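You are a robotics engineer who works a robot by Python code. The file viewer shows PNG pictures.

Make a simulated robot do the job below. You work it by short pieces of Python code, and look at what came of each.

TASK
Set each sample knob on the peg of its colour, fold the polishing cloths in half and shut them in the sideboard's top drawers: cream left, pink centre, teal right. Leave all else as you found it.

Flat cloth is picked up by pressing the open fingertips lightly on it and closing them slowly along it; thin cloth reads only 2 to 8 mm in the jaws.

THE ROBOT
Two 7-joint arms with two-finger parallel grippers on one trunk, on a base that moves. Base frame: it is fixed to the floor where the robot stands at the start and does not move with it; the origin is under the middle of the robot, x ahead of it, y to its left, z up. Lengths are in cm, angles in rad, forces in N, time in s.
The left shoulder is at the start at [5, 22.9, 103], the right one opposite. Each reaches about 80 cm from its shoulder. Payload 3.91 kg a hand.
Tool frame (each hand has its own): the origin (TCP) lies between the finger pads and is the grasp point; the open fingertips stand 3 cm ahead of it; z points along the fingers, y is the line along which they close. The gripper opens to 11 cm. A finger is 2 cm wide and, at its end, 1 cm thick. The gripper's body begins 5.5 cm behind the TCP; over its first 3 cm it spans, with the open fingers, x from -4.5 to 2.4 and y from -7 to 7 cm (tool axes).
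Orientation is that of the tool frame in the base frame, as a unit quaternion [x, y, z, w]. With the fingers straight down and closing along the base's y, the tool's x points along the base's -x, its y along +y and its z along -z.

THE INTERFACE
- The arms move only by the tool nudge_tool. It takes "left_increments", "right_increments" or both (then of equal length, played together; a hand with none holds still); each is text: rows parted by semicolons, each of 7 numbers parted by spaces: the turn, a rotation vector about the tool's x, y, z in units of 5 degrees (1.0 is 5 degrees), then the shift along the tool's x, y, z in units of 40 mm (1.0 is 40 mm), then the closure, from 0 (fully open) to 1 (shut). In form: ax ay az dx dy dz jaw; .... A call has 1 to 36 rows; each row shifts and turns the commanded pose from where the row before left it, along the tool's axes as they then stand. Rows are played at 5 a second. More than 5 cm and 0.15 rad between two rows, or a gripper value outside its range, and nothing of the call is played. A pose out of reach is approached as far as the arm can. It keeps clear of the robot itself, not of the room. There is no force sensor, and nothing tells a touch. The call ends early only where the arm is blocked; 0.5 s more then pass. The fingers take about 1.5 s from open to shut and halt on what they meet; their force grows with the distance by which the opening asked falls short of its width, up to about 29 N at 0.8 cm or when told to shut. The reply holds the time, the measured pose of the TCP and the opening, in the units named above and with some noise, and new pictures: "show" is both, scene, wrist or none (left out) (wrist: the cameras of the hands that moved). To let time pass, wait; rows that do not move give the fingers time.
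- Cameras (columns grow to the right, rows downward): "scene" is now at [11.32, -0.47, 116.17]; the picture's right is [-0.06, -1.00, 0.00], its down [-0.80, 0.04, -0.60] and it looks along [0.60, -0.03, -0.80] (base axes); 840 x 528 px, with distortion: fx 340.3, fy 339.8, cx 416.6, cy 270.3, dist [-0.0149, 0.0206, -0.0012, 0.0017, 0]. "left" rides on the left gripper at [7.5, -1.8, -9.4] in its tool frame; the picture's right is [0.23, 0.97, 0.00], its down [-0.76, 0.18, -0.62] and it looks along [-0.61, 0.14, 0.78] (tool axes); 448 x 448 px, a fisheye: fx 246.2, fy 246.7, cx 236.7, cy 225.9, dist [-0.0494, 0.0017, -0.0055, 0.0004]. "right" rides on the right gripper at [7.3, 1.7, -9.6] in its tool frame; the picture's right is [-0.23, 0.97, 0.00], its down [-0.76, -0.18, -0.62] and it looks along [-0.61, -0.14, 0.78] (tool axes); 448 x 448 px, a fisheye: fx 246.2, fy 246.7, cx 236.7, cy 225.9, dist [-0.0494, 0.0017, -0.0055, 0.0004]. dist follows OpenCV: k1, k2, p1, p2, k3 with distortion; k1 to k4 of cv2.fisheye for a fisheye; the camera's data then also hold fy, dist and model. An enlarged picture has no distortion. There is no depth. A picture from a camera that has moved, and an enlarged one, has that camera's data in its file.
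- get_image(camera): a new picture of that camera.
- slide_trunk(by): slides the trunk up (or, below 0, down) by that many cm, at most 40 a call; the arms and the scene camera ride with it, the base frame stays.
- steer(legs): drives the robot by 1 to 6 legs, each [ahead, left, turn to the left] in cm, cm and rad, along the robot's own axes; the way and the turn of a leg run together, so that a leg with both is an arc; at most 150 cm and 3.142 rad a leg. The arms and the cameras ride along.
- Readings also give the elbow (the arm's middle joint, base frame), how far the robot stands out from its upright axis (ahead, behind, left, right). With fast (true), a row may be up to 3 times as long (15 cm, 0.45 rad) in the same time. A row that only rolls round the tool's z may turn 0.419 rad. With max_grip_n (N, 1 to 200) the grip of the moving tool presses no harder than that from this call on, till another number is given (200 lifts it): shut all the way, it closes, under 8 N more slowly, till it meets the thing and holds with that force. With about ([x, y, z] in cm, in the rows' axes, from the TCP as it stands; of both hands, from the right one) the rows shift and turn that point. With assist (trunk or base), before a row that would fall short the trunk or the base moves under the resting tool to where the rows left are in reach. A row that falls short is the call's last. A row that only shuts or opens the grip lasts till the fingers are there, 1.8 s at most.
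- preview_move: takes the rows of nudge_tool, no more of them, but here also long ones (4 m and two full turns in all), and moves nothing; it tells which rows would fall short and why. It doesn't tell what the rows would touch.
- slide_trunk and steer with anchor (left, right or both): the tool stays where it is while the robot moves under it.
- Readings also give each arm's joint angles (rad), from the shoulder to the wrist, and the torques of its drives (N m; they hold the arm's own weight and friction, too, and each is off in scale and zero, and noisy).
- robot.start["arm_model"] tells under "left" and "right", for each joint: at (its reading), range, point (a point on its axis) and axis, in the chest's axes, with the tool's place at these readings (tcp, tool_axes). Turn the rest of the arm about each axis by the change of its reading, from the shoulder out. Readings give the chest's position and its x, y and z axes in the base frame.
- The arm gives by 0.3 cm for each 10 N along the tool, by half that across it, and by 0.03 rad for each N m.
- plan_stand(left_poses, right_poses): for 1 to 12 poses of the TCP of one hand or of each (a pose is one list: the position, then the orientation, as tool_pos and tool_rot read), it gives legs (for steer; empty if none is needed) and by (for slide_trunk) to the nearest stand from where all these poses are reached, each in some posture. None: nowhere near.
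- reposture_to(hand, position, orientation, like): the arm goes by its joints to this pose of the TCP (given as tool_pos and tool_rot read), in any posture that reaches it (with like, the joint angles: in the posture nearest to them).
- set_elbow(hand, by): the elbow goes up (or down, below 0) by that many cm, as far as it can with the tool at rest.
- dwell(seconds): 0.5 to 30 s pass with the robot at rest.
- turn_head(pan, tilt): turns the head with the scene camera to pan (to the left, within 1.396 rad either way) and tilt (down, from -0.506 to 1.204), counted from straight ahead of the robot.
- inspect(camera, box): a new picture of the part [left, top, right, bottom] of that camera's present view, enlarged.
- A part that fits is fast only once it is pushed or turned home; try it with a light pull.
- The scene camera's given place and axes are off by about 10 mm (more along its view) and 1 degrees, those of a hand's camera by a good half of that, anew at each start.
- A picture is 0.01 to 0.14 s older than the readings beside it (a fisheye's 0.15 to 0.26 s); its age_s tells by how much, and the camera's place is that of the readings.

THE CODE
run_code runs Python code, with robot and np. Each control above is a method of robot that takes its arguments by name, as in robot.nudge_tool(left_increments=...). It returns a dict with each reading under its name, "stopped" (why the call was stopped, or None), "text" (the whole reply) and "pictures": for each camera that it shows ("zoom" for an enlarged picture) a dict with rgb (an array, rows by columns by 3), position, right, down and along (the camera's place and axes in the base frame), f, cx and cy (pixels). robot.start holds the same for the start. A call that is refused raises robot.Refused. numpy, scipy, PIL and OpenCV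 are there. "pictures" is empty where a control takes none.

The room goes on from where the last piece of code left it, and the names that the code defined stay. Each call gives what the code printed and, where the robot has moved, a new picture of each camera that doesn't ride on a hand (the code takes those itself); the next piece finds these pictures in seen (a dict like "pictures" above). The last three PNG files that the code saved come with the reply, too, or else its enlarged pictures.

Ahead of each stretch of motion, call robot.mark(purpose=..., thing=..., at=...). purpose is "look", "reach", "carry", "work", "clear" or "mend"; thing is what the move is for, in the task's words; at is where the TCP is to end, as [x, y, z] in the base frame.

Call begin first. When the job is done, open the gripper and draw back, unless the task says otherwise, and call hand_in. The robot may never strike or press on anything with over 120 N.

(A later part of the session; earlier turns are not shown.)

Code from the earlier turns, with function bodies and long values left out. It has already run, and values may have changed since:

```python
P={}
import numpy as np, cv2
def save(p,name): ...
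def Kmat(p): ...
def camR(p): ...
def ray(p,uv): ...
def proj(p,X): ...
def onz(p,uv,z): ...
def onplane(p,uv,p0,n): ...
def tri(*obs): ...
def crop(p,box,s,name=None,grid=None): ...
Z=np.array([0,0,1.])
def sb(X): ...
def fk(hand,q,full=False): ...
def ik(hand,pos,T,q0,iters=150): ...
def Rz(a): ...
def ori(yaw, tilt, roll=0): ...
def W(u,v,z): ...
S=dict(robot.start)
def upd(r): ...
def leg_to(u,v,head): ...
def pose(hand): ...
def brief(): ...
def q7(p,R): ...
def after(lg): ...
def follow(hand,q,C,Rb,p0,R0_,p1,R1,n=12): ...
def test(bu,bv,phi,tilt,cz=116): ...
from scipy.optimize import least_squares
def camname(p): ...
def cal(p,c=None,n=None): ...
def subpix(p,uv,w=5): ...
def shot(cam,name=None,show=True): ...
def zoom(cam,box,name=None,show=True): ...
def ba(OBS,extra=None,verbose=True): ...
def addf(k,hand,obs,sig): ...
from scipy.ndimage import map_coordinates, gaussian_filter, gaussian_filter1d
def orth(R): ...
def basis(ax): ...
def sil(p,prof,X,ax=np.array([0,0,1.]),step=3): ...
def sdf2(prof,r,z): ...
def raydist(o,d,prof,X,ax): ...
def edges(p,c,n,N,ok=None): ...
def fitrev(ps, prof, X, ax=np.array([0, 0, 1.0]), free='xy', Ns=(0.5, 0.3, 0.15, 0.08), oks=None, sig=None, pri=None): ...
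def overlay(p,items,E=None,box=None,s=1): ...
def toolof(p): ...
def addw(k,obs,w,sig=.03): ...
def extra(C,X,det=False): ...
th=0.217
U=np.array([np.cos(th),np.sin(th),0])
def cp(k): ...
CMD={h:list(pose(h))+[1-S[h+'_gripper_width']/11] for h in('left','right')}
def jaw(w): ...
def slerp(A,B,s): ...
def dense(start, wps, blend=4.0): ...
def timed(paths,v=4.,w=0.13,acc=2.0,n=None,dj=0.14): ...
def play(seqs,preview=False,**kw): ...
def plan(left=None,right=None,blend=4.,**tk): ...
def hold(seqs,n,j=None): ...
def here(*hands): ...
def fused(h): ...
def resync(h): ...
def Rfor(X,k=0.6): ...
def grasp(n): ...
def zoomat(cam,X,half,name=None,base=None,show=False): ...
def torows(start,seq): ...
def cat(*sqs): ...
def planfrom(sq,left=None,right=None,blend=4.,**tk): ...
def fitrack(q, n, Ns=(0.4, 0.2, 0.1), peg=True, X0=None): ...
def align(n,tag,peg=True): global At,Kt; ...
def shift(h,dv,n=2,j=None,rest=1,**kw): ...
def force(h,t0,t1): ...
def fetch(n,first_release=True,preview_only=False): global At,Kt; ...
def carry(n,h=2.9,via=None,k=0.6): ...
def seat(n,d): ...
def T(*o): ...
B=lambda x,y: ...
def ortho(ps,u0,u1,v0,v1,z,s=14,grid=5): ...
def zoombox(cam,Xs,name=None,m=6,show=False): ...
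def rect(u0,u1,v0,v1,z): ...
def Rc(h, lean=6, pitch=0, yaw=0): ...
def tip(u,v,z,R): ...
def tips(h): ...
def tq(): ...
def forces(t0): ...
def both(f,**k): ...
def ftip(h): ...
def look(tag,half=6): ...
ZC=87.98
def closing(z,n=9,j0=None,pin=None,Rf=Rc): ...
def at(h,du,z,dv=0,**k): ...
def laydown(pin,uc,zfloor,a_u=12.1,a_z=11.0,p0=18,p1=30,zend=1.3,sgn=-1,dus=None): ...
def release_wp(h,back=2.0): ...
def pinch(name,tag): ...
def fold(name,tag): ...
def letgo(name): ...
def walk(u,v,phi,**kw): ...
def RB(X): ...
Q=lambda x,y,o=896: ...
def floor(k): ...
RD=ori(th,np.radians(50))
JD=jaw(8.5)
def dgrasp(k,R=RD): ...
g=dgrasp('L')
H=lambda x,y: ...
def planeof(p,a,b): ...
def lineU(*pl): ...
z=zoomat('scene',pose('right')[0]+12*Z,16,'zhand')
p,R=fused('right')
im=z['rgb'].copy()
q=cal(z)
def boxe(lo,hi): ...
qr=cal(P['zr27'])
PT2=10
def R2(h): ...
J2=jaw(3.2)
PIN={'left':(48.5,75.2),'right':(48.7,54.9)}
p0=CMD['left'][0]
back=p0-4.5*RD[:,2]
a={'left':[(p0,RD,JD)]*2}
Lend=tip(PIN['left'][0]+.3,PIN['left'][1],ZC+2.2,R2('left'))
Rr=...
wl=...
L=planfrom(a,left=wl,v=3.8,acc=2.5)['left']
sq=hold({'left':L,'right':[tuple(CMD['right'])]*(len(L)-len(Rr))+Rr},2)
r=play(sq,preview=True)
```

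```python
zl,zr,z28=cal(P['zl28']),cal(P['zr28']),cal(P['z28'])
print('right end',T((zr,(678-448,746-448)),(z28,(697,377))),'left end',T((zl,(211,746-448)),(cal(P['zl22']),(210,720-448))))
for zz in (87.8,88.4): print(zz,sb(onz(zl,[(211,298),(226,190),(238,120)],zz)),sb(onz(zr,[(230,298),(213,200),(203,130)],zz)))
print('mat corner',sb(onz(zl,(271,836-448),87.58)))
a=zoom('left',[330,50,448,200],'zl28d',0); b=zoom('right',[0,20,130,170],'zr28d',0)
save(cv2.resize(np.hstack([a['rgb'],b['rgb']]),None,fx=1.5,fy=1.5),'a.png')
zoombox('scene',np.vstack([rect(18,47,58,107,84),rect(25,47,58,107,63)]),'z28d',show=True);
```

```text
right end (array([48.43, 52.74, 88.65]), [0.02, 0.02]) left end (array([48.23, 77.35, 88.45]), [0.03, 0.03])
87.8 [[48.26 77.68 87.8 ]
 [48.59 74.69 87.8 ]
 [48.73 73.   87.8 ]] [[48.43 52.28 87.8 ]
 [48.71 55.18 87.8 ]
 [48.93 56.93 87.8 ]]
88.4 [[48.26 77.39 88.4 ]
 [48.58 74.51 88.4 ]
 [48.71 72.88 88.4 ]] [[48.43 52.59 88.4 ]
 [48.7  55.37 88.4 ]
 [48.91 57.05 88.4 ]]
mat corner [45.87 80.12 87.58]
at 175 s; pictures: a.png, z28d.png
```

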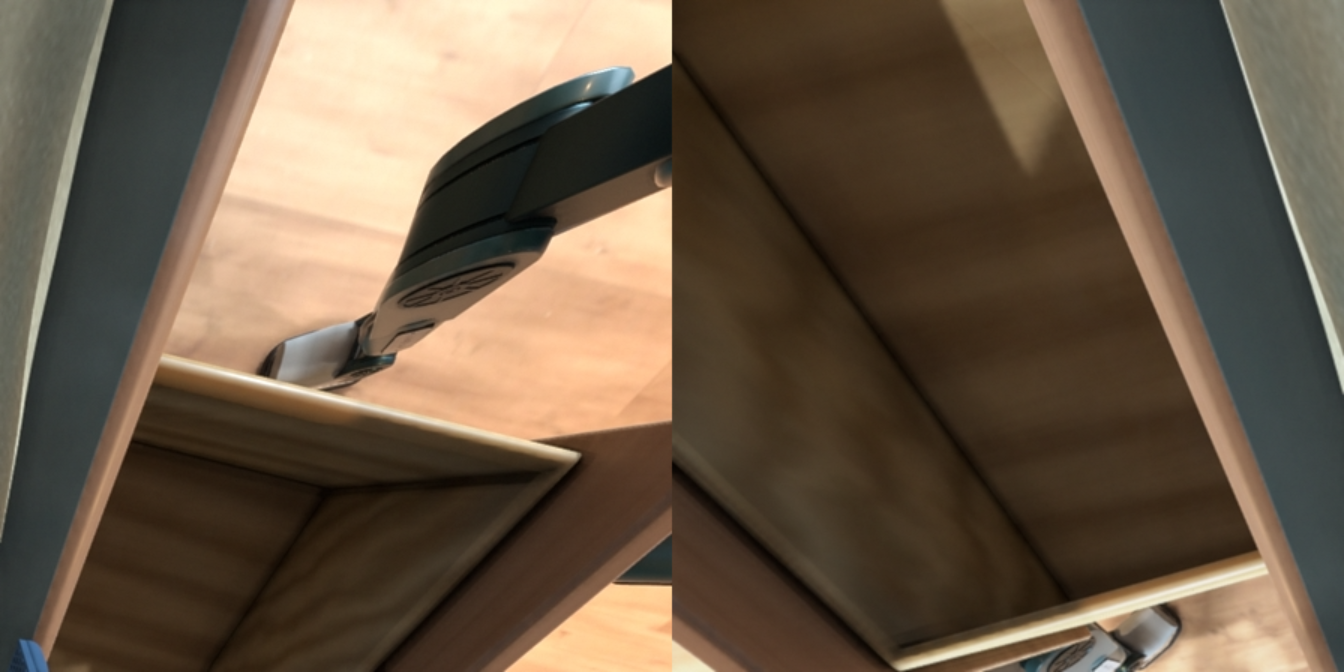

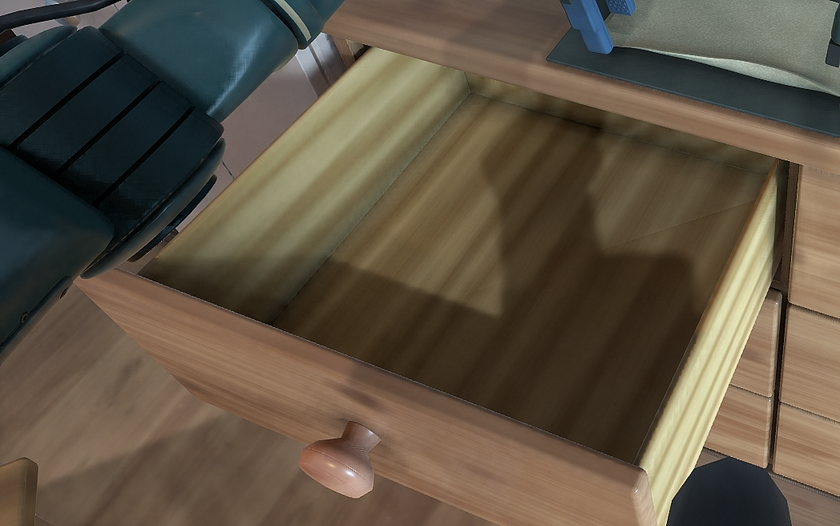

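```python
a,b=cal(P['zl28d']),cal(P['zr28d']); G=lambda x,y:np.array([x,y])/1.5
z27=cal(P['zr27'])
print('floor corner',T((a,G(328,489)),(z27,(697-448,674-448))))
print('inner top corner',T((a,G(546,471)),(b,G(905-672,648))), 'outer', T((a,G(580,456)),(b,G(895-672,668))))
for zz in (63.5,64.2,65): print(zz,sb(onz(a,[G(328,489),G(215,668),G(135,447)],zz)),sb(onz(b,[G(1068-672,598),G(690-672,68)],zz)), sb(onz(cal(P['z28d']),[(471,92),(278,320)],zz)))
print('sun patch corner',T((b,G(1031-672,177)),(cal(P['z28d']),(503,318))))
print('panel top',sb(onz(a,[G(535,441),G(671,422),G(671,510),G(520,668)],82.6)))
```

```text
floor corner (array([22.18, 61.9 , 64.73]), [0.16, 0.16])
inner top corner (array([20.65, 61.52, 77.32]), [0.14, 0.14]) outer (array([19.88, 60.71, 77.67]), [0.05, 0.05])
63.5 [[21.35 61.83 63.5 ]
 [20.49 80.1  63.5 ]
 [39.35 62.32 63.5 ]] [[21.26 62.69 63.5 ]
 [21.45 88.5  63.5 ]] [[ 60.6  103.41  63.5 ]
 [ 26.8  103.17  63.5 ]]
64.2 [[21.81 61.96 64.2 ]
 [20.97 79.92 64.2 ]
 [39.5  62.44 64.2 ]] [[21.74 62.65 64.2 ]
 [21.93 88.   64.2 ]] [[ 60.01 102.83  64.2 ]
 [ 26.56 102.6   64.2 ]]
65 [[22.34 62.11 65.  ]
 [21.51 79.71 65.  ]
 [39.68 62.58 65.  ]] [[22.3  62.59 65.  ]
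 [22.48 87.42 65.  ]] [[ 59.34 102.18  65.  ]
 [ 26.28 101.96  65.  ]]
sun patch corner (array([34.81, 83.49, 62.9 ]), [0.06, 0.06])
panel top [[27.31 62.27 82.6 ]
 [23.25 60.84 82.6 ]
 [19.92 63.29 82.6 ]
 [18.38 70.86 82.6 ]]
at 175 s; pictures: none, as the robot has not moved
```

```python
def crease_pinch(name,tag,bite=1.75,z=88.0):
    t0=tq(); w0=11*(1-J2)
    def po(h,w): return tip(PIN[h][0]+bite-w/2*0.985,PIN[h][1],z,R2(h))
    a=hold(both(lambda h:[(po(h,w0)+1.0*Z,R2(h),J2,1),(po(h,w0),R2(h),J2)],n=4,acc=1.),1)
    ws=[2.7,2.2,1.7,1.2,0.75,0.3]
    b={h:[(po(h,w),R2(h),jaw(w)) for w in ws]+[(po(h,0.3),R2(h),1.)] for h in PIN}
    robot.mark(purpose='reach',thing=name+' polishing cloth',at=list(po('right',.3)))
    play(hold(cat(a,b),2)); print(forces(t0), ftip('left'),ftip('right'))
    look(tag,4.5); zoombox('scene',rect(45,63,PIN['right'][1]-4,PIN['left'][1]+4,87.5),'z'+tag,show=True)
PIN={'left':(48.6,75.0),'right':(48.7,55.0)}
crease_pinch('cream','29')
```

```text
left rows 14 at [49.64 75.3  91.12] err [-0.05 -0.01  0.18] rot err [-0.3   0.06 -0.19] w 0.16 q [1.243, 0.124, -0.953, 0.763, -2.124, 1.511, -1.45]
right rows 14 at [49.8  54.6  91.06] err [ 0.02 -0.09  0.12] rot err [ 0.13  0.03 -0.21] w 0.17 q [1.283, 0.401, -1.323, 1.354, -1.991, 1.487, -0.304]
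{'left': array([ 0.82,  0.65, -2.82]), 'right': array([-1.17, -1.86, -0.11])} [50.15 74.94 88.14] [50.18 54.91 88.09]
at 178 s; pictures: scene, w.png, z29.png
```

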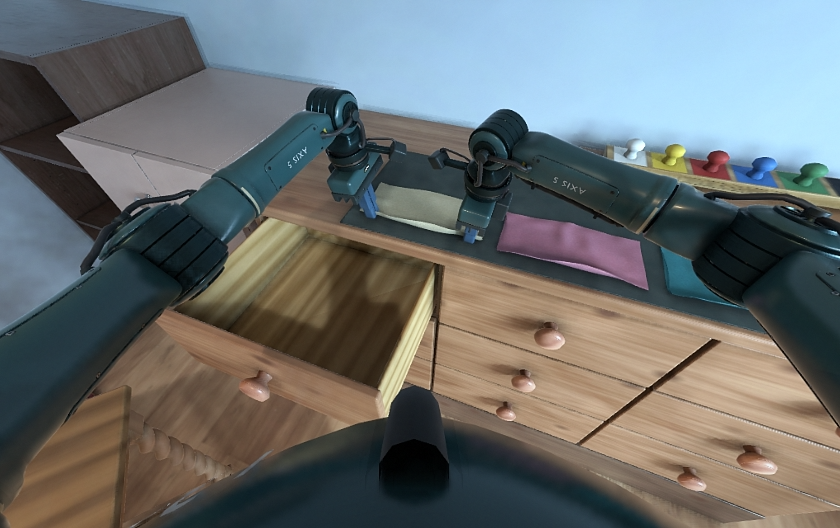

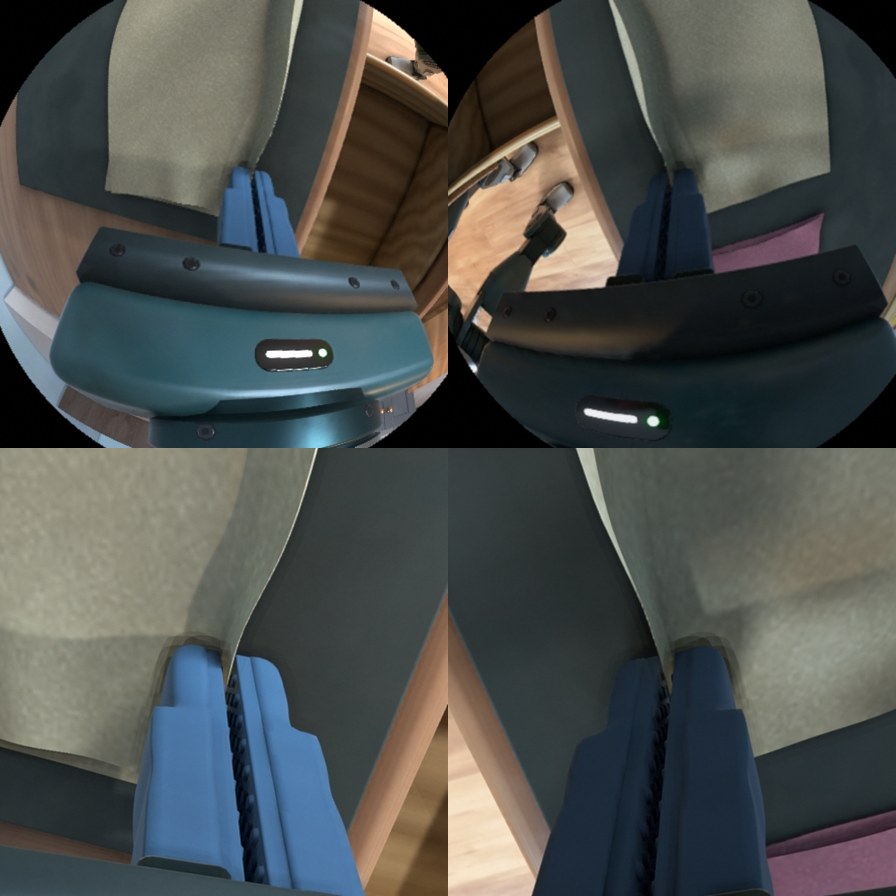

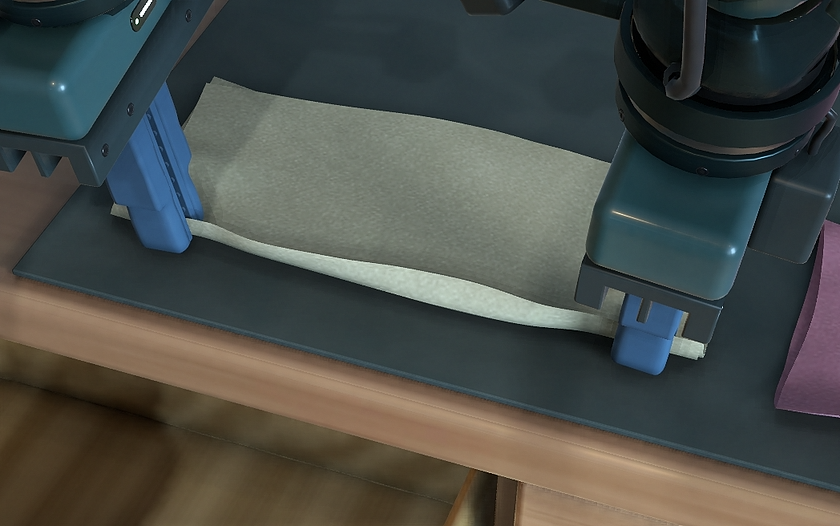

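```python
lib11=r'''
def boxpts(lo,hi,n=5):
    g=np.stack(np.meshgrid(*[np.linspace(a,b,n) for a,b in zip(lo,hi)]),-1).reshape(-1,3); return g
def handpts(h,w):
    s=1 if h=='right' else -1; t=np.linspace(0,6.28,16)
    d={'body':boxpts((-4.5,-7,-11.5),(2.4,7,-5.5),7),'cam':boxpts((5,s*1.7-2.3,-12),(9.8,s*1.7+2.3,-7.2),3),
       'fing':np.vstack([boxpts((-1,k*(w/2),-5.5),(1,k*(w/2+1.0),3),4) for k in(-1,1)]+[boxpts((-1.1,k*(w/2),-7),(1.1,k*(w/2+1.7),1),4) for k in(-1,1)]),
       'flange':np.array([[4.3*np.cos(a),4.3*np.sin(a),z] for a in t for z in(-12,-14,-16)])}
    return d
def furniture(vc,D,zf=64.3):
    B={'top':((44.6,-37,85),(95,107.5,87.35)),'rail':((47,-35,82.5),(95,106,85)),'cabinet':((41,108.5,0),(95,160,96)),
       'right of':((47,-35,0),(95,vc-21,85)),'left of':((47,vc+21,0),(95,107,85)),'table':((23,-120,0),(100,-39,77))}
    f=47.3-D
    B.update({'panel':((f,vc-23.5,62),(f+2,vc+23.5,82.7)),'front wall':((f+2,vc-22.4,62),(f+3.6,vc+22.4,77.8)),'wall r':((f+2,vc-22.4,62),(90,vc-20.5,77.8)),'wall l':((f+2,vc+20.5,62),(90,vc+22.4,77.8)),'floor':((f+2,vc-22,62),(90,vc+22,zf)),'knob':((f-4.7,vc-3,70),(f,vc+3,76))})
    return B
def bdist(X,b):
    lo,hi=np.array(b[0]),np.array(b[1]); d=np.maximum(lo-X,X-hi); return np.linalg.norm(np.maximum(d,0),axis=1)+np.minimum(d.max(1),0)
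def clearance(sq,B,lim=2.0,base=None):
    C=np.array(S['chest position']); Rb=np.array(S['chest axes']).T
    if base is not None: C=W(base[0],base[1],base[3]); Rb=Rz(th+base[2])
    for h,s in sq.items():
        q=np.array(S[h+'_joint angles']); best={}; we=0
        for i,(p,R,j) in enumerate(s):
            parts={k:(sb(p+v@R.T),0) for k,v in handpts(h,11*(1-j)).items()}
            q,e,er=ik(h,Rb.T@(p-C),Rb.T@R,q); we=max(we,e); pts=C+fk(h,q,True)[2]@Rb.T
            parts['wrist']=(sb(p-19*R[:,2])[None],5.8); parts['forearm']=(sb(pts[5]+np.linspace(0.1,1,12)[:,None]*(pts[3]-pts[5])),4.6)
            for k,(X,r) in parts.items():
                for n,b in B.items():
                    d=bdist(X,b).min()-r
                    if d<best.get((k,n),(99,))[0]: best[(k,n)]=(round(float(d),1),i)
        print(h,'ik err',round(we,2),{k:v for k,v in best.items() if v[0]<lim})
'''
open('lib11.py','w').write(lib11); exec(lib11)
def wpt(h,u,v,z,pitch,j=1.,bl=None,lean=6):
    R=Rc(h,pitch=pitch,lean=lean); return (tip(u,v,z,R),R,j) if bl is None else (tip(u,v,z,R),R,j,bl)
def into(vc):
    dv=vc-(PIN['left'][1]+PIN['right'][1])/2
    return lambda h:[wpt(h,49,PIN[h][1],95,12,bl=3),wpt(h,43,PIN[h][1]+dv*.35,100,20,bl=4),wpt(h,39.5,PIN[h][1]+dv,94,28,bl=4),wpt(h,40.5,PIN[h][1]+dv,84,36,bl=3),wpt(h,42.3,PIN[h][1]+dv,78,40)]
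def arc(vc,zf,L=11.0,uc=43.2,au=11.0,p0=40,p1=10,zend=1.3):
    dv=vc-(PIN['left'][1]+PIN['right'][1])/2; amax=np.degrees(np.arccos(zend/L))
    return lambda h:[wpt(h,uc,PIN[h][1]+dv,zf+L+0.6,p0)]+[wpt(h,uc-au*np.sin(np.radians(a)),PIN[h][1]+dv,zf+L*np.cos(np.radians(a)),p0+(p1-p0)*(a/amax)**1.2) for a in np.linspace(10,amax,7)]
VC=80.5
s1_=hold(both(into(VC),v=2.6,w=0.1,acc=2),2); s2_=planfrom(s1_,**{h:arc(VC,64.2)(h) for h in PIN},v=1.6,w=0.1,acc=2)
print(len(s1_['left']),len(s2_['left'])); clearance(s2_,furniture(83,29),2.5); play(s2_,preview=True);
```

```text
21 34
left ik err 0.01 {('body', 'top'): (1.5, 22), ('body', 'panel'): (1.9, 30), ('body', 'front wall'): (0.9, 31), ('fing', 'top'): (1.0, 0), ('fing', 'floor'): (0.9, 33), ('forearm', 'panel'): (2.1, 33)}
right ik err 0.0 {('body', 'top'): (1.5, 22), ('body', 'panel'): (1.9, 30), ('body', 'front wall'): (0.9, 31), ('body', 'wall r'): (2.0, 33), ('fing', 'top'): (1.0, 0), ('fing', 'floor'): (0.9, 33)}
34 rows: every row is in reach
at 178 s; pictures: scene
```

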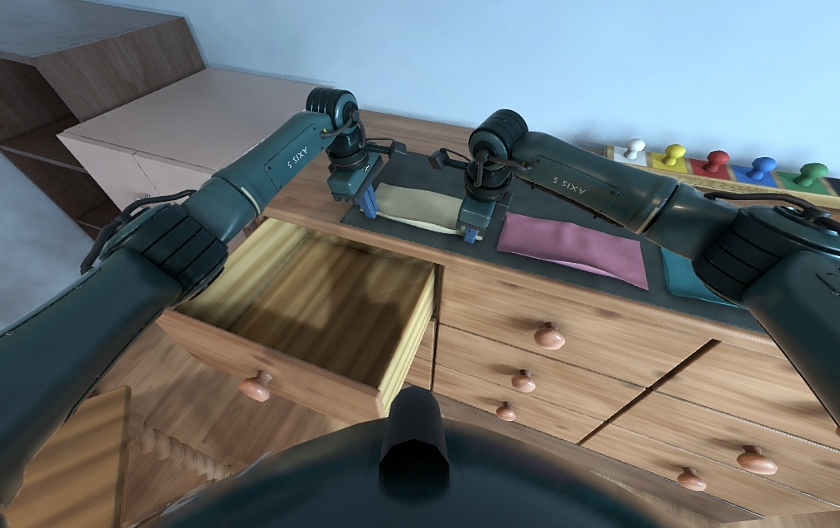

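```python
VC=81
s1_=hold(both(into(VC),v=2.6,w=0.1,acc=2),2)
robot.mark(purpose='carry',thing='cream polishing cloth',at=list(arc(VC,64.2)('right')[-1][0]))
play(s1_); brief(); look('30',12)
zoombox('scene',np.vstack([rect(18,47,58,107,84),rect(25,47,58,107,63)]),'z30',show=True);
```

```text
left rows 22 at [40.37 91.28 80.32] err [-0.01 -0.03  0.03] rot err [ 0.05 -0.13  0.25] w 0.16 q [0.644, 0.672, -0.675, 1.29, -2.086, 0.862, -1.737]
right rows 22 at [40.68 70.65 80.37] err [ 0.3  -0.04  0.08] rot err [ 0.07 -0.01 -0.31] w 0.17 q [1.19, -0.141, -1.782, 1.103, -2.583, 1.318, 0.293]
t 182.9 base [-6.99 43.81] 0.579 chest [ -7.1   43.82 115.89]
  left [40.37 91.28 80.32] z [ 0.64 -0.1  -0.76] y [-0.76 -0.   -0.64] w 0.16 q [0.644, 0.672, -0.675, 1.29, -2.086, 0.862, -1.737] elb [-1.8  89.93 96.73]
  right [40.68 70.65 80.37] z [ 0.64  0.1  -0.76] y [ 0.77 -0.    0.64] w 0.17 q [1.19, -0.141, -1.782, 1.103, -2.583, 1.318, 0.293] elb [ 30.18  39.84 104.23]
at 183 s; pictures: scene, w.png, z30.png
```

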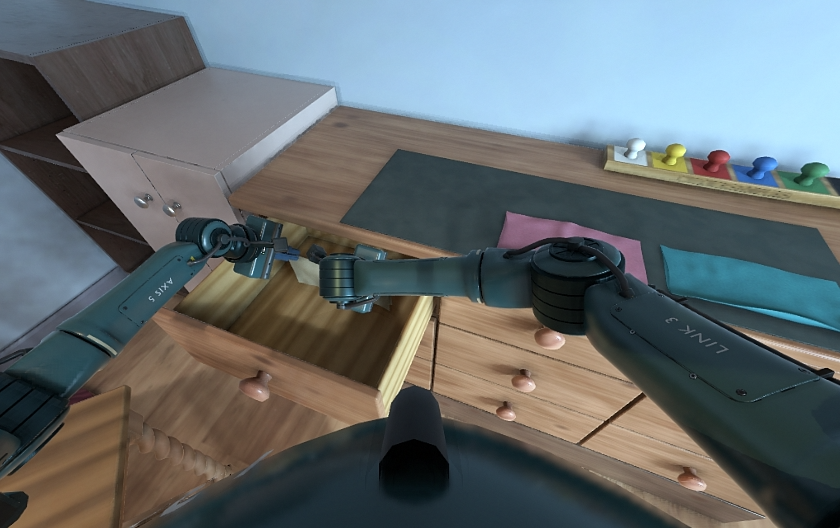

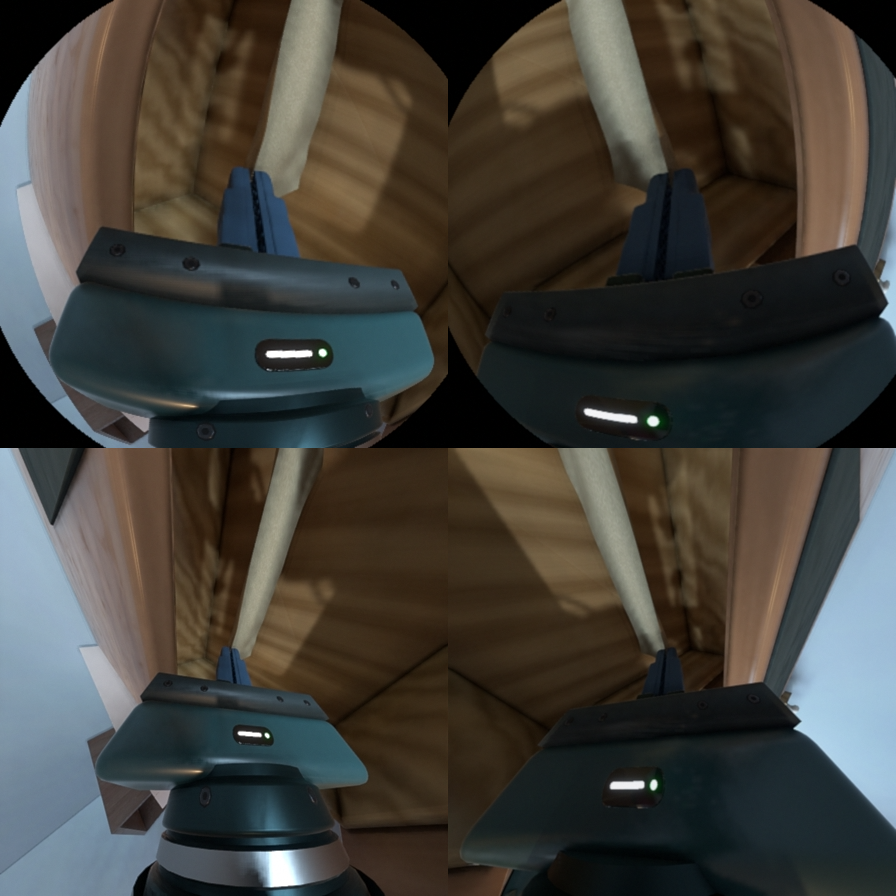

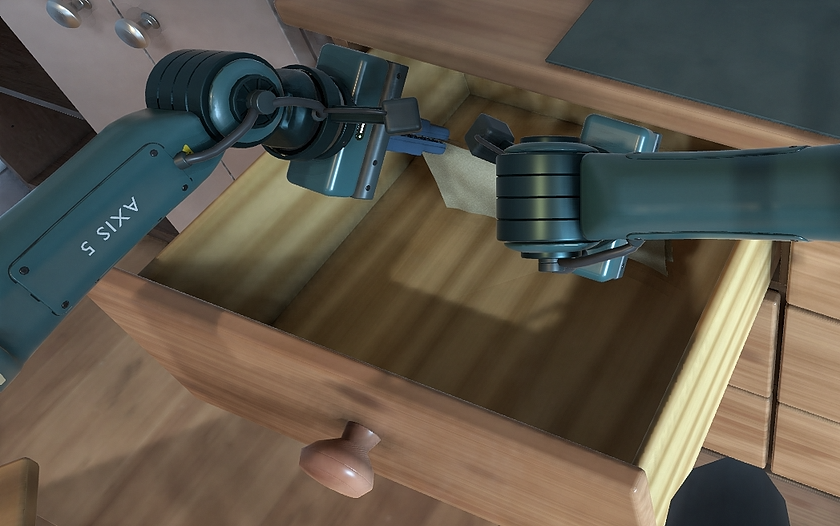

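```python
l,r_,z30=cal(P['l30']),cal(P['r30']),cal(P['z30'])
a=zoom('left',[150,150,330,230],'zl30b',0); b=zoom('right',[130,130,310,220],'zr30b',0)
save(cv2.resize(np.hstack([np.clip(a['rgb']*1.6,0,255),np.clip(b['rgb']*1.9,0,255)]).astype(np.uint8),None,fx=1.5,fy=1.5),'a.png')
print('back left',T((l,(195,194)),(cal(P['z28d']),(471,92))))
print('front left',T((cal(P['zl30']),(328,722-448)),(cal(P['zr28d']),G(690-672,68))))
print('cloth corners',T((l,(299,189)),(z30,(447,208))),T((r_,(611-448,180)),(z30,(667,276))))
print('front foot, both',[ (zz,sb(onz(cal(P['zl30']),[(340,716-448),(440,650-448)],zz))[:,0], sb(onz(cal(P['zr30']),[(455-448,667-448),(545-448,733-448)],zz))[:,0]) for zz in (63.5,64.2,65)])
s2_=both(arc(VC,64.2),v=1.6,w=0.1,acc=2); clearance(s2_,furniture(83,29),3)
```

```text
back left (array([ 62.68, 105.44,  60.81]), [0.16, 0.16])
front left (array([ 13.98, 103.71,  50.13]), [5.46, 5.46])
cloth corners (array([42.8 , 94.11, 66.09]), [0.04, 0.04]) (array([42.62, 69.47, 66.62]), [0.08, 0.08])
front foot, both [(63.5, array([21.97, 21.3 ]), array([21.76, 20.75])), (64.2, array([22.31, 21.66]), array([22.15, 21.17])), (65, array([22.7 , 22.07]), array([22.6 , 21.65]))]
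left ik err 0.0 {('body', 'top'): (1.5, 1), ('body', 'panel'): (1.9, 9), ('body', 'front wall'): (0.9, 10), ('fing', 'floor'): (0.9, 12), ('forearm', 'panel'): (2.1, 12)}
right ik err 0.0 {('body', 'top'): (1.5, 1), ('body', 'panel'): (1.9, 9), ('body', 'front wall'): (0.9, 10), ('body', 'wall r'): (2.5, 12), ('fing', 'floor'): (0.9, 12)}
at 183 s; pictures: a.png
```

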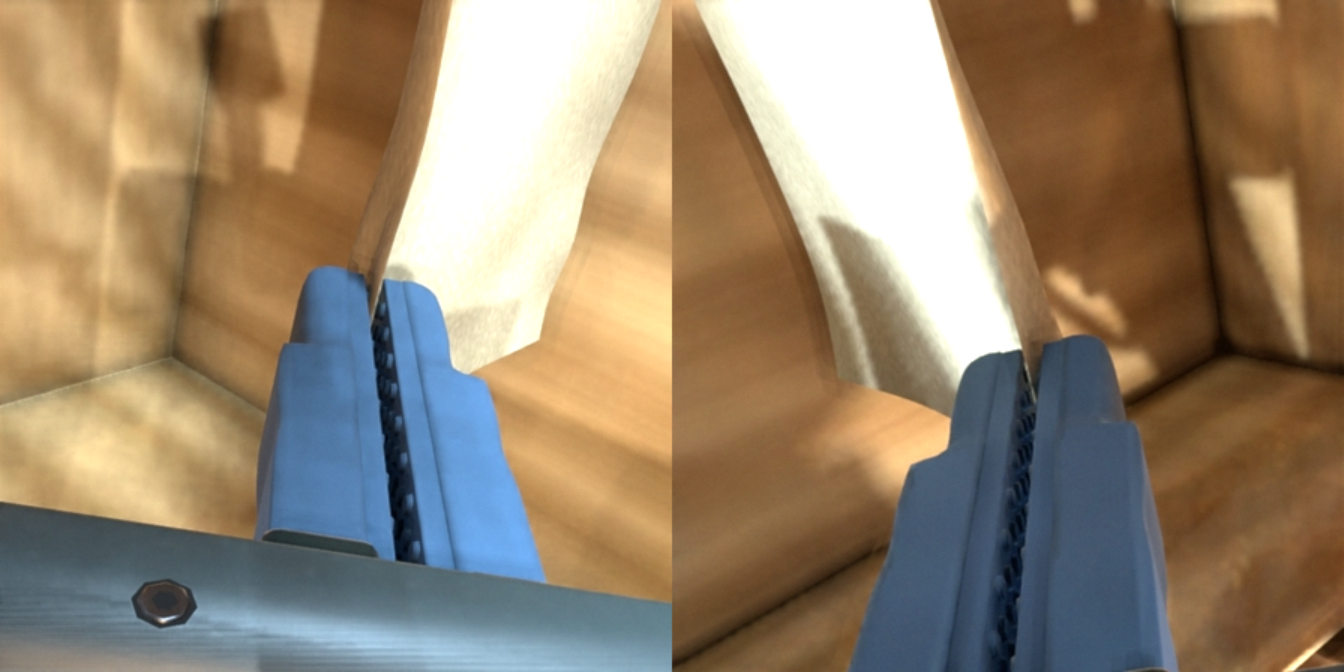

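```python
a,b=cal(P['zl30b']),cal(P['zr30b'])
off=W(.1,-.15,.2)
sc=dict(cal(P['z28d'])); sc['position']=sc['position']+off
ob=[(a,G(172,356),'lb'),(a,G(262,410),'l'),(a,G(205,120),'b'),(b,G(1223-672,345),'rb'),(b,G(1130-672,402),'r'),(b,G(1185-672,100),'b'),(b,G(700-672,648),'r'),
    (sc,(471,92),'lb'),(sc,(278,320),'l'),(sc,(600,130),'b'),
    (cal(P['zl28d']),G(328,489),'rf'),(cal(P['zl28d']),G(215,668),'f'),(cal(P['zl28d']),G(135,447),'r'),
    (cal(P['zr28d']),G(1068-672,598),'f'),(cal(P['zr28d']),G(690-672,68),'f'),(z27,(249,226),'rf'),(z27,(247,12),'f'),
    (cal(P['zl30']),(340,268),'f'),(cal(P['zl30']),(440,202),'f'),(cal(P['zr30']),(7,219),'f'),(cal(P['zr30']),(97,285),'f')]
def res(y):
    o=[]
    for p,uv,k in ob:
        X=sb(onz(p,uv,y[0]))
        for c in k: o.append({'l':X[1]-y[1],'r':X[1]-y[2],'f':X[0]-y[3],'b':X[0]-y[4]}[c])
    return np.array(o+[(y[1]+y[2])/2-82.8])
s=least_squares(res,[64,103,62,22,60],loss='soft_l1',f_scale=.3); print(s.x,s.fun.round(1),np.sqrt(np.diag(np.linalg.inv(s.jac.T@s.jac)))*.3)
```

```text
[ 64.35 102.77  62.38  21.96  59.9 ] [ 0.1 -0.3  0.1 -0.4  0.2  0.2  0.1  0.1  0.1 -0.1  0.3 -0.3 -0.  -0.4 -0.  -0.9  0.1 -0.1  0.1 -0.7  0.2  0.2  0.4 -0.2  0.3 -0.7 -0.2] [0.46 0.38 0.26 0.28 0.45]
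at 183 s; pictures: none, as the robot has not moved
```

```python
ZF=64.4
s2_=hold(both(arc(VC,ZF,L=11.4),v=1.5,w=0.09,acc=2),2); clearance(s2_,furniture(83,29),2); r=play(s2_,preview=True)
if 'every row' in r['text']:
    play(s2_); brief(); print(ftip('left'),ftip('right')); look('31',8)
    zoombox('scene',np.vstack([rect(18,47,58,107,84),rect(25,47,58,107,63)]),'z31',show=True)
```

```text
left ik err 0.0 {('body', 'top'): (1.5, 1), ('body', 'panel'): (1.9, 10), ('body', 'front wall'): (1.0, 11), ('fing', 'floor'): (1.1, 13)}
right ik err 0.0 {('body', 'top'): (1.5, 1), ('body', 'panel'): (1.9, 10), ('body', 'front wall'): (1.0, 11), ('fing', 'floor'): (1.1, 13)}
16 rows: every row is in reach
left rows 16 at [31.7  91.29 68.63] err [-0.06 -0.03 -0.01] rot err [ 0.22 -0.25 -0.04] w 0.16 q [0.661, 0.602, -0.822, 1.047, -2.115, 1.157, -1.738]
right rows 16 at [31.91 70.71 68.76] err [0.16 0.02 0.12] rot err [-0.03  0.05 -0.22] w 0.17 q [0.958, -0.223, -1.663, 0.812, -2.25, 1.108, 0.016]
t 186.6 base [-6.99 43.81] 0.579 chest [ -7.1   43.82 115.93]
  left [31.7  91.29 68.63] z [ 0.18 -0.1  -0.98] y [-0.98  0.   -0.18] w 0.16 q [0.661, 0.602, -0.822, 1.047, -2.115, 1.157, -1.738] elb [-0.24 88.73 95.83]
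  right [31.91 70.71 68.76] z [ 0.17  0.1  -0.98] y [ 0.98 -0.    0.17] w 0.17 q [0.958, -0.223, -1.663, 0.812, -2.25, 1.108, 0.016] elb [25.47 40.72 98.6 ]
[32.23 90.96 65.66] [32.39 71.   65.77]
at 187 s; pictures: scene, w.png, z31.png
```

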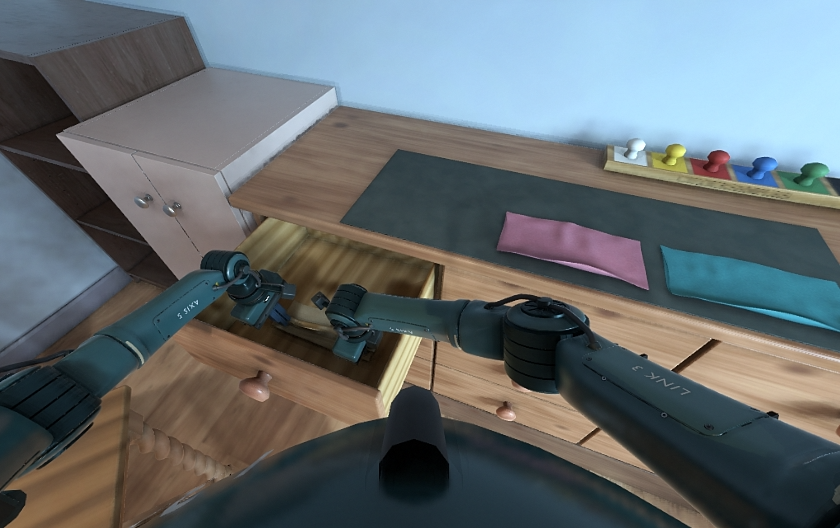

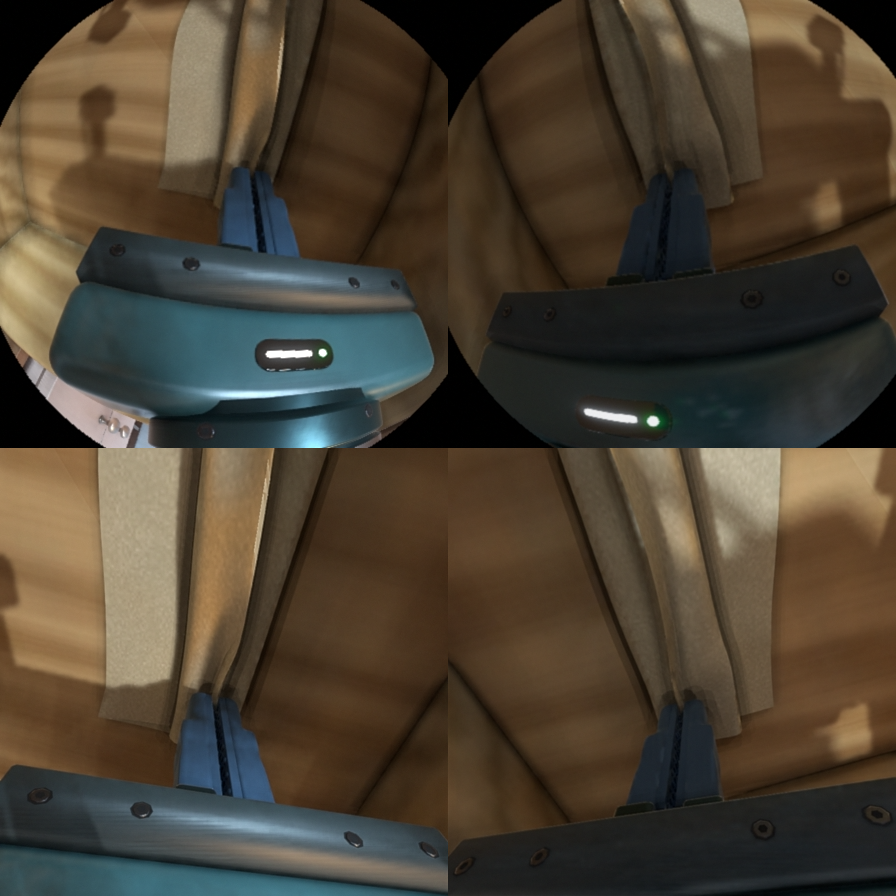

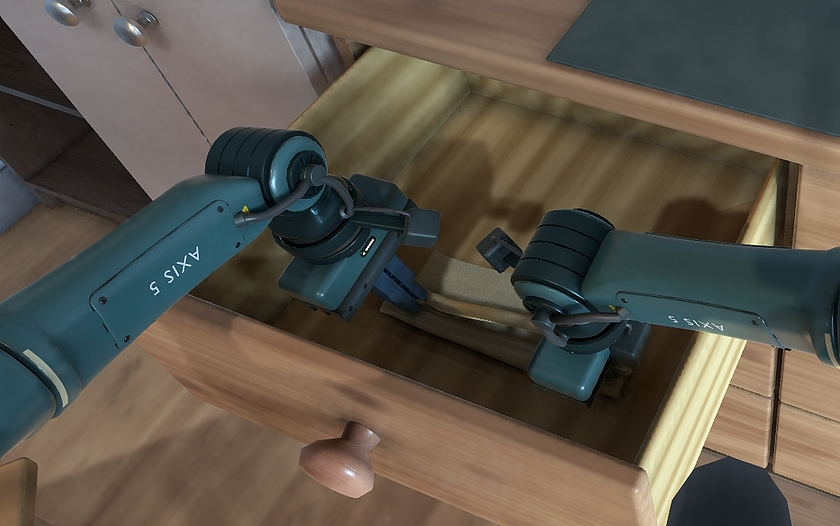

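```python
def gam(im,g=0.65): return (255*(im/255.)**g).astype(np.uint8)
a=zoom('left',[150,95,320,235],'zl31b',0); b=zoom('right',[160,100,330,235],'zr31b',0)
save(cv2.resize(gam(np.hstack([a['rgb'],b['rgb']])),None,fx=1.55,fy=1.55),'a.png')
z=zoombox('scene',rect(28,42,66,96,65),'z31b'); save(gam(z['rgb']),'b.png')
save(gam(np.hstack([ortho([P['l31']],24,46,76,98,64.6,s=25,grid=2),ortho([P['r31']],24,46,64,86,64.6,s=25,grid=2)])),'c.png')
```

```text
at 187 s; pictures: a.png, b.png, c.png
```

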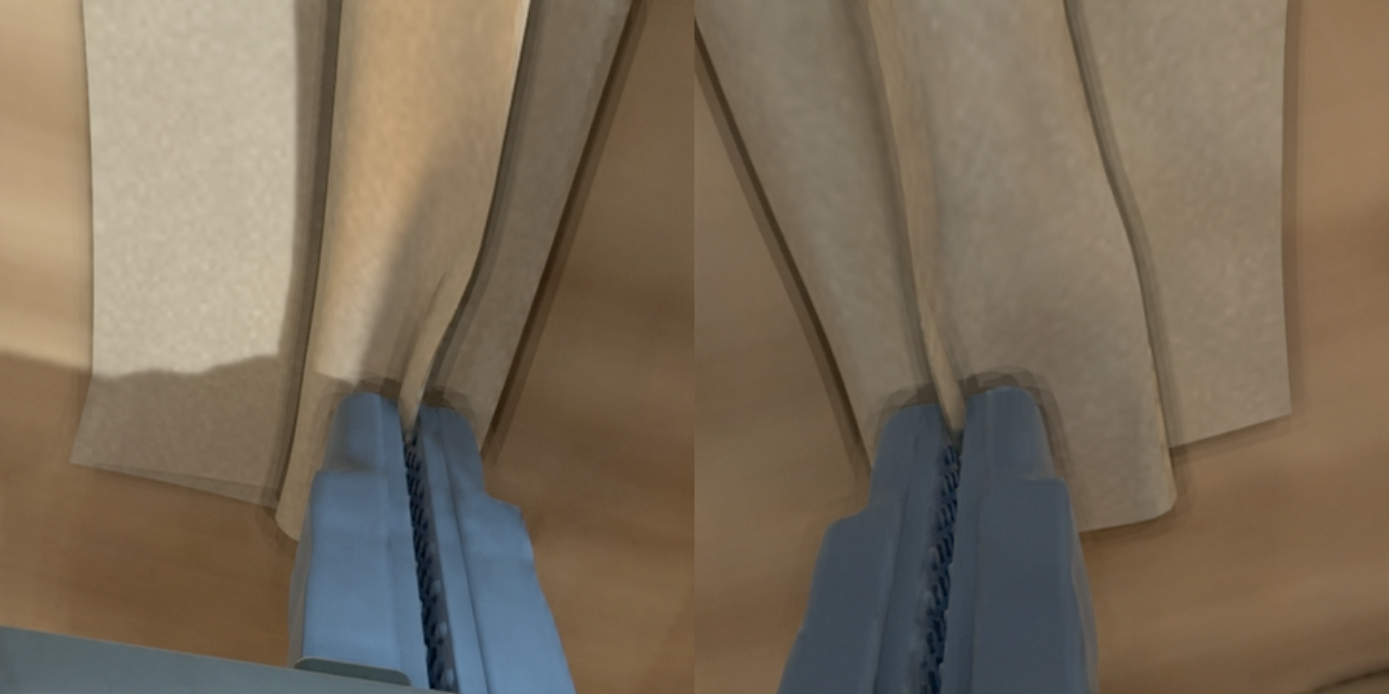

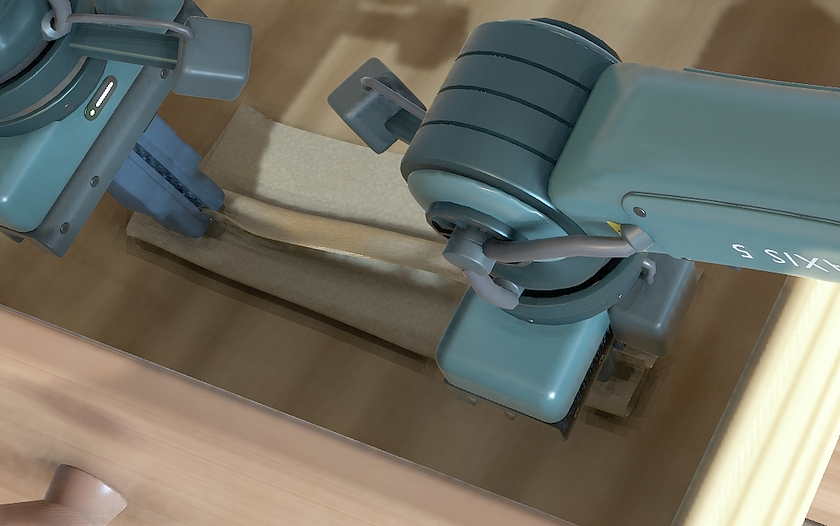

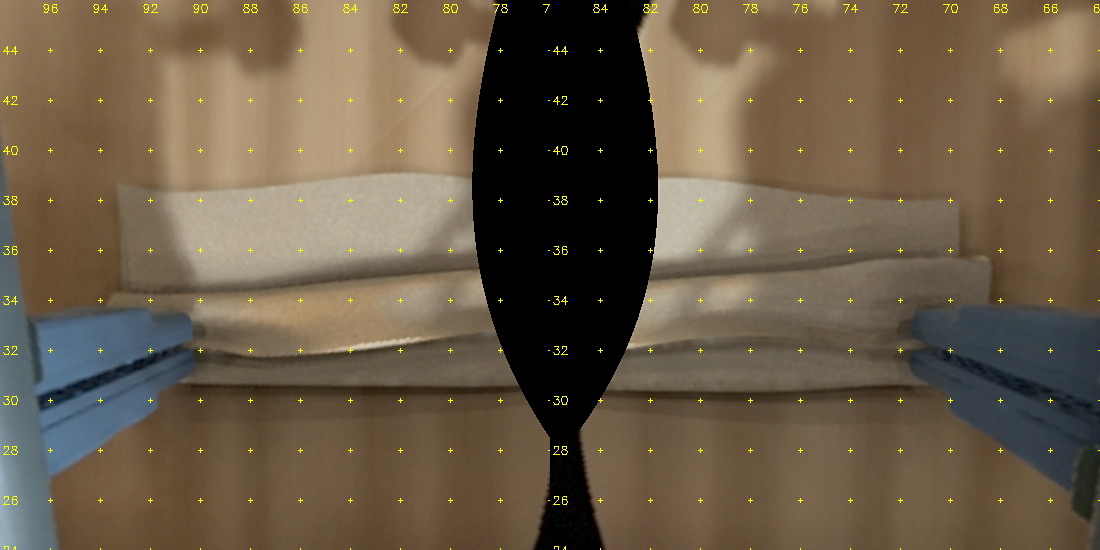

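```python
a=zoombox('left',rect(24,50,76,86,63.8),'zl31c',m=3); b=zoombox('right',rect(24,50,76,86,63.8),'zr31c',m=3)
def nrm(im):
    g=np.log(im.astype(np.float32).sum(2)+10); return gaussian_filter(g,1.5)-gaussian_filter(g,12)
for (u0,u1) in ((41,48),(24,29),(35.8,38)):
    sc_=[]
    for zz in np.arange(62,66.01,.2):
        A=ortho([a],u0,u1,78,84,zz,s=20,grid=0);B=ortho([b],u0,u1,78,84,zz,s=20,grid=0); m=cv2.erode(((A.sum(2)>0)&(B.sum(2)>0)).astype(np.uint8),np.ones((15,15)))>0
        sc_.append((round(float(np.corrcoef(nrm(A)[m],nrm(B)[m])[0,1]),2) if m.sum()>100 else 0,round(zz,1)))
    print(u0,u1,sorted(sc_)[::-1][:4])
print('corner',T((cal(P['zl31b']),np.array([71,463])/1.55),(cal(P['z31b']),(245,103))))
print('back left',T((cal(P['l31']),(30,224)),(cal(P['zl30b']),G(172,356)),(cal(P['z31']),(471,92))))
save(gam(np.vstack([np.hstack([ortho([p],24,50,74,88,zz,s=16,grid=2) for p in(a,b)]) for zz in (63.2,64.4)])),'a.png')
```

```text
41 48 [(0.95, np.float64(62.4)), (0.94, np.float64(62.6)), (0.91, np.float64(62.2)), (0.88, np.float64(62.8))]
24 29 [(0.84, np.float64(63.0)), (0.82, np.float64(62.8)), (0.79, np.float64(63.2)), (0.73, np.float64(62.6))]
35.8 38 [(0.96, np.float64(62.8)), (0.96, np.float64(62.6)), (0.96, np.float64(62.4)), (0.95, np.float64(63.0))]
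corner (array([39.24, 94.01, 63.34]), [0.1, 0.1])
back left (array([ 60.81, 103.89,  63.12]), [0.35, 0.15, 0.22])
at 187 s; pictures: a.png
```

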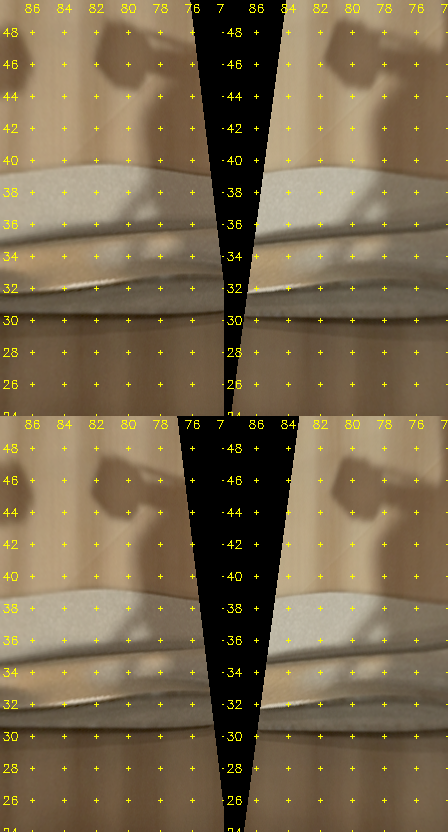

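```python
ZF=63.05; dv=VC-(PIN['left'][1]+PIN['right'][1])/2
sq=hold(both(lambda h:[wpt(h,33.5,PIN[h][1]+dv,71,14,bl=3),wpt(h,37,PIN[h][1]+dv,76.5,26,bl=4),wpt(h,43.6,PIN[h][1]+dv,76.0,42)],v=1.8,w=0.1,acc=2),3)
clearance(sq,furniture(83,29,ZF),2); r=play(sq,preview=True)
if 'every row' in r['text']:
    robot.mark(purpose='mend',thing='cream polishing cloth',at=list(wpt('right',32.2,PIN['right'][1]+dv,64.3,10)[0]))
    play(sq); print(ftip('left'),ftip('right'))
    shot('left','l32',0);shot('right','r32',0)
    a=zoom('left',[200,60,360,220],'zl32b',0); b=zoom('right',[100,60,260,220],'zr32b',0)
    save(cv2.resize(gam(np.hstack([a['rgb'],b['rgb']])),None,fx=1.3,fy=1.3),'a.png')
    z=zoombox('scene',np.vstack([rect(36,48,66,96,63),rect(36,48,66,96,78)]),'z32'); save(gam(z['rgb']),'b.png')
```

```text
left ik err 0.0 {('body', 'top'): (1.1, 11), ('body', 'front wall'): (1.2, 0)}
right ik err 0.0 {('body', 'top'): (1.1, 11), ('body', 'front wall'): (1.2, 0)}
15 rows: every row is in reach
left rows 15 at [41.63 91.29 78.21] err [ 0.03 -0.03 -0.01] rot err [0.01 0.24 0.03] w 0.16 q [0.641, 0.606, -0.665, 1.183, -2.08, 0.791, -1.822]
right rows 15 at [41.73 70.53 78.39] err [ 0.13 -0.16  0.17] rot err [-0.25  0.18 -0.11] w 0.17 q [1.164, -0.171, -1.831, 1.002, -2.608, 1.25, 0.298]
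[43.65 90.93 75.94] [43.73 70.88 76.09]
at 191 s; pictures: scene, a.png, b.png
```

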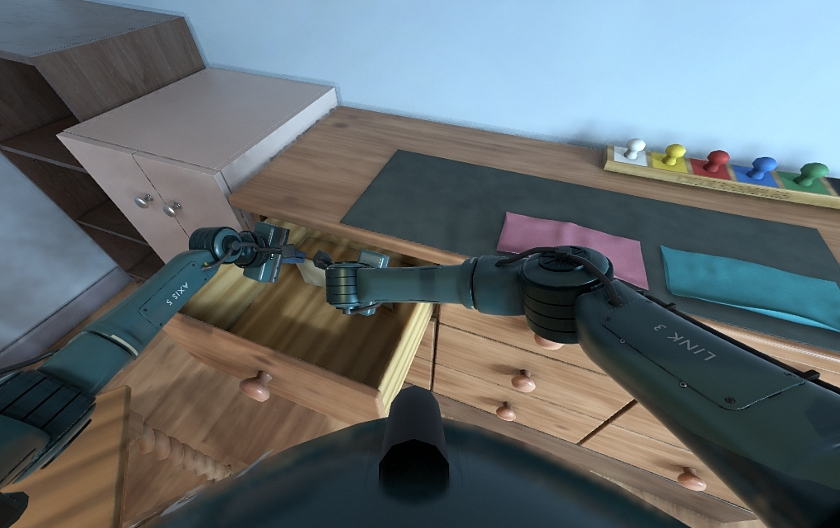

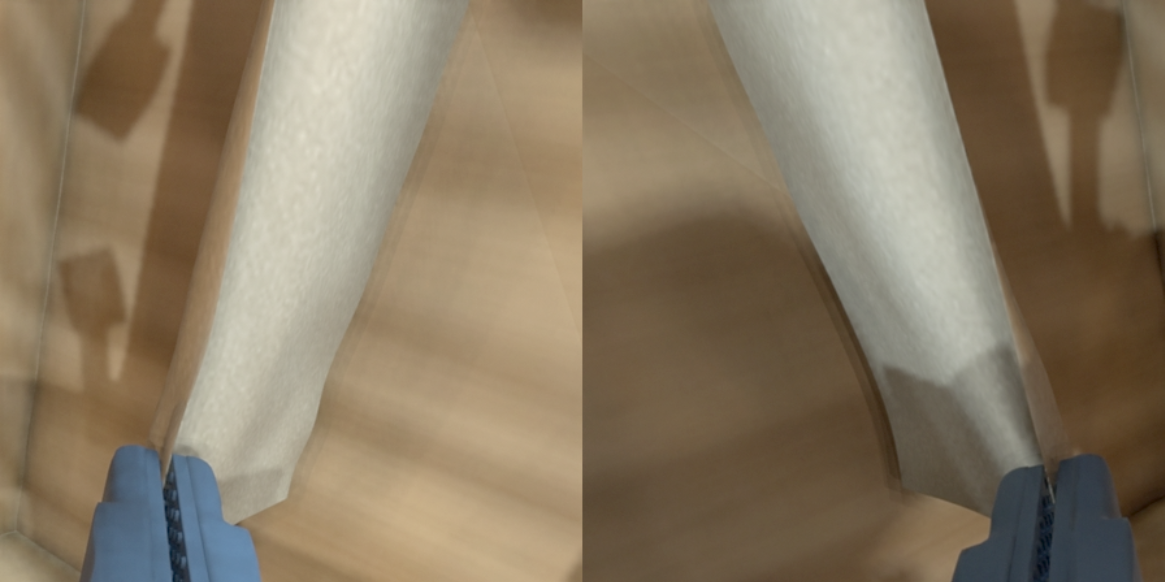

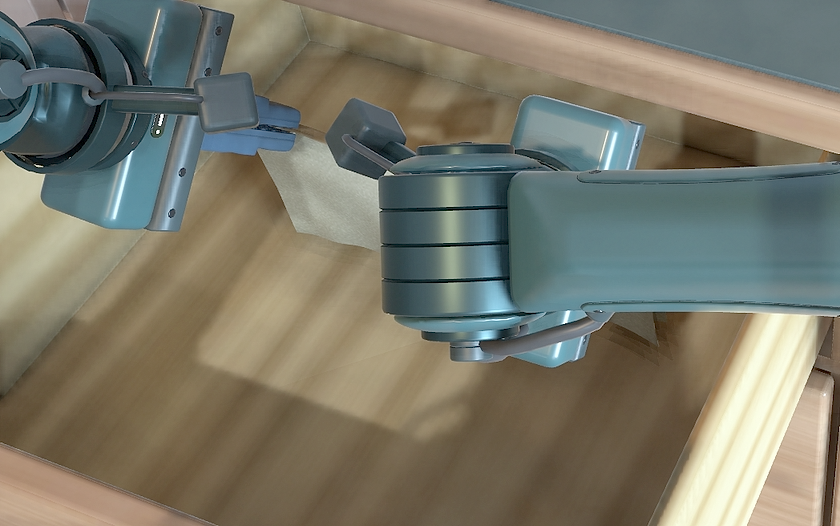

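```python
print(T((cal(P['zl32b']),np.array([287,499])/1.3),(cal(P['z32']),(297,231))),T((cal(P['zr32b']),np.array([901-582.4,486])/1.3),(cal(P['z32']),(658,346))))
def arc2(vc,zf,L=11.2,uc=43.6,au=11.5,p0=42,p1=10,zend=1.3,a0=0,a1=None,n=8):
    dv=vc-(PIN['left'][1]+PIN['right'][1])/2; amax=np.degrees(np.arccos(zend/L))
    return lambda h:[wpt(h,uc-au*np.sin(np.radians(a)),PIN[h][1]+dv,zf+L*np.cos(np.radians(a)),p0+(p1-p0)*(a/amax)**1.1,bl=0.7 if a==0 else 3) for a in np.linspace(a0,a1 or amax,n)]
A1=both(arc2(VC,ZF,a1=42,n=5),v=1.3,w=0.09,acc=1.5); A2=planfrom(A1,**{h:arc2(VC,ZF,a0=52,n=4)(h) for h in PIN},v=1.3,w=0.09,acc=1.5)
clearance(A2,furniture(83,29,ZF),2); r=play(A2,preview=True)
if 'every row' in r['text']:
    play(hold(A1,1)); shot('left','l33',0);shot('right','r33',0)
    a=zoom('left',[130,60,320,250],'zl33b',0); b=zoom('right',[140,60,330,250],'zr33b',0)
    save(cv2.resize(gam(np.hstack([a['rgb'],b['rgb']])),None,fx=1.3,fy=1.3),'a.png')
    save(gam(np.hstack([ortho([P['l33']],26,48,76,98,63.3,s=20,grid=2),ortho([P['r33']],26,48,64,86,63.3,s=20,grid=2)])),'c.png')
```

```text
(array([44.8 , 94.16, 63.99]), [0.08, 0.08]) (array([44.09, 69.21, 64.96]), [0.05, 0.05])
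left ik err 0.0 {('body', 'top'): (1.1, 0), ('body', 'panel'): (1.8, 12), ('body', 'front wall'): (0.6, 14), ('fing', 'floor'): (1.0, 16), ('forearm', 'panel'): (1.2, 16)}
right ik err 0.0 {('body', 'top'): (1.1, 0), ('body', 'panel'): (1.8, 12), ('body', 'front wall'): (0.6, 14), ('fing', 'floor'): (1.0, 16)}
17 rows: every row is in reach
left rows 10 at [34.4  91.33 74.09] err [-0.15  0.01  0.06] rot err [-0.29 -0.05 -0.21] w 0.16 q [0.578, 0.705, -0.724, 1.272, -2.084, 0.972, -1.724]
right rows 10 at [34.68 70.73 74.  ] err [ 0.13  0.05 -0.03] rot err [-0.09  0.12 -0.01] w 0.17 q [1.103, -0.183, -1.822, 1.042, -2.419, 1.218, 0.295]
at 193 s; pictures: scene, a.png, c.png
```

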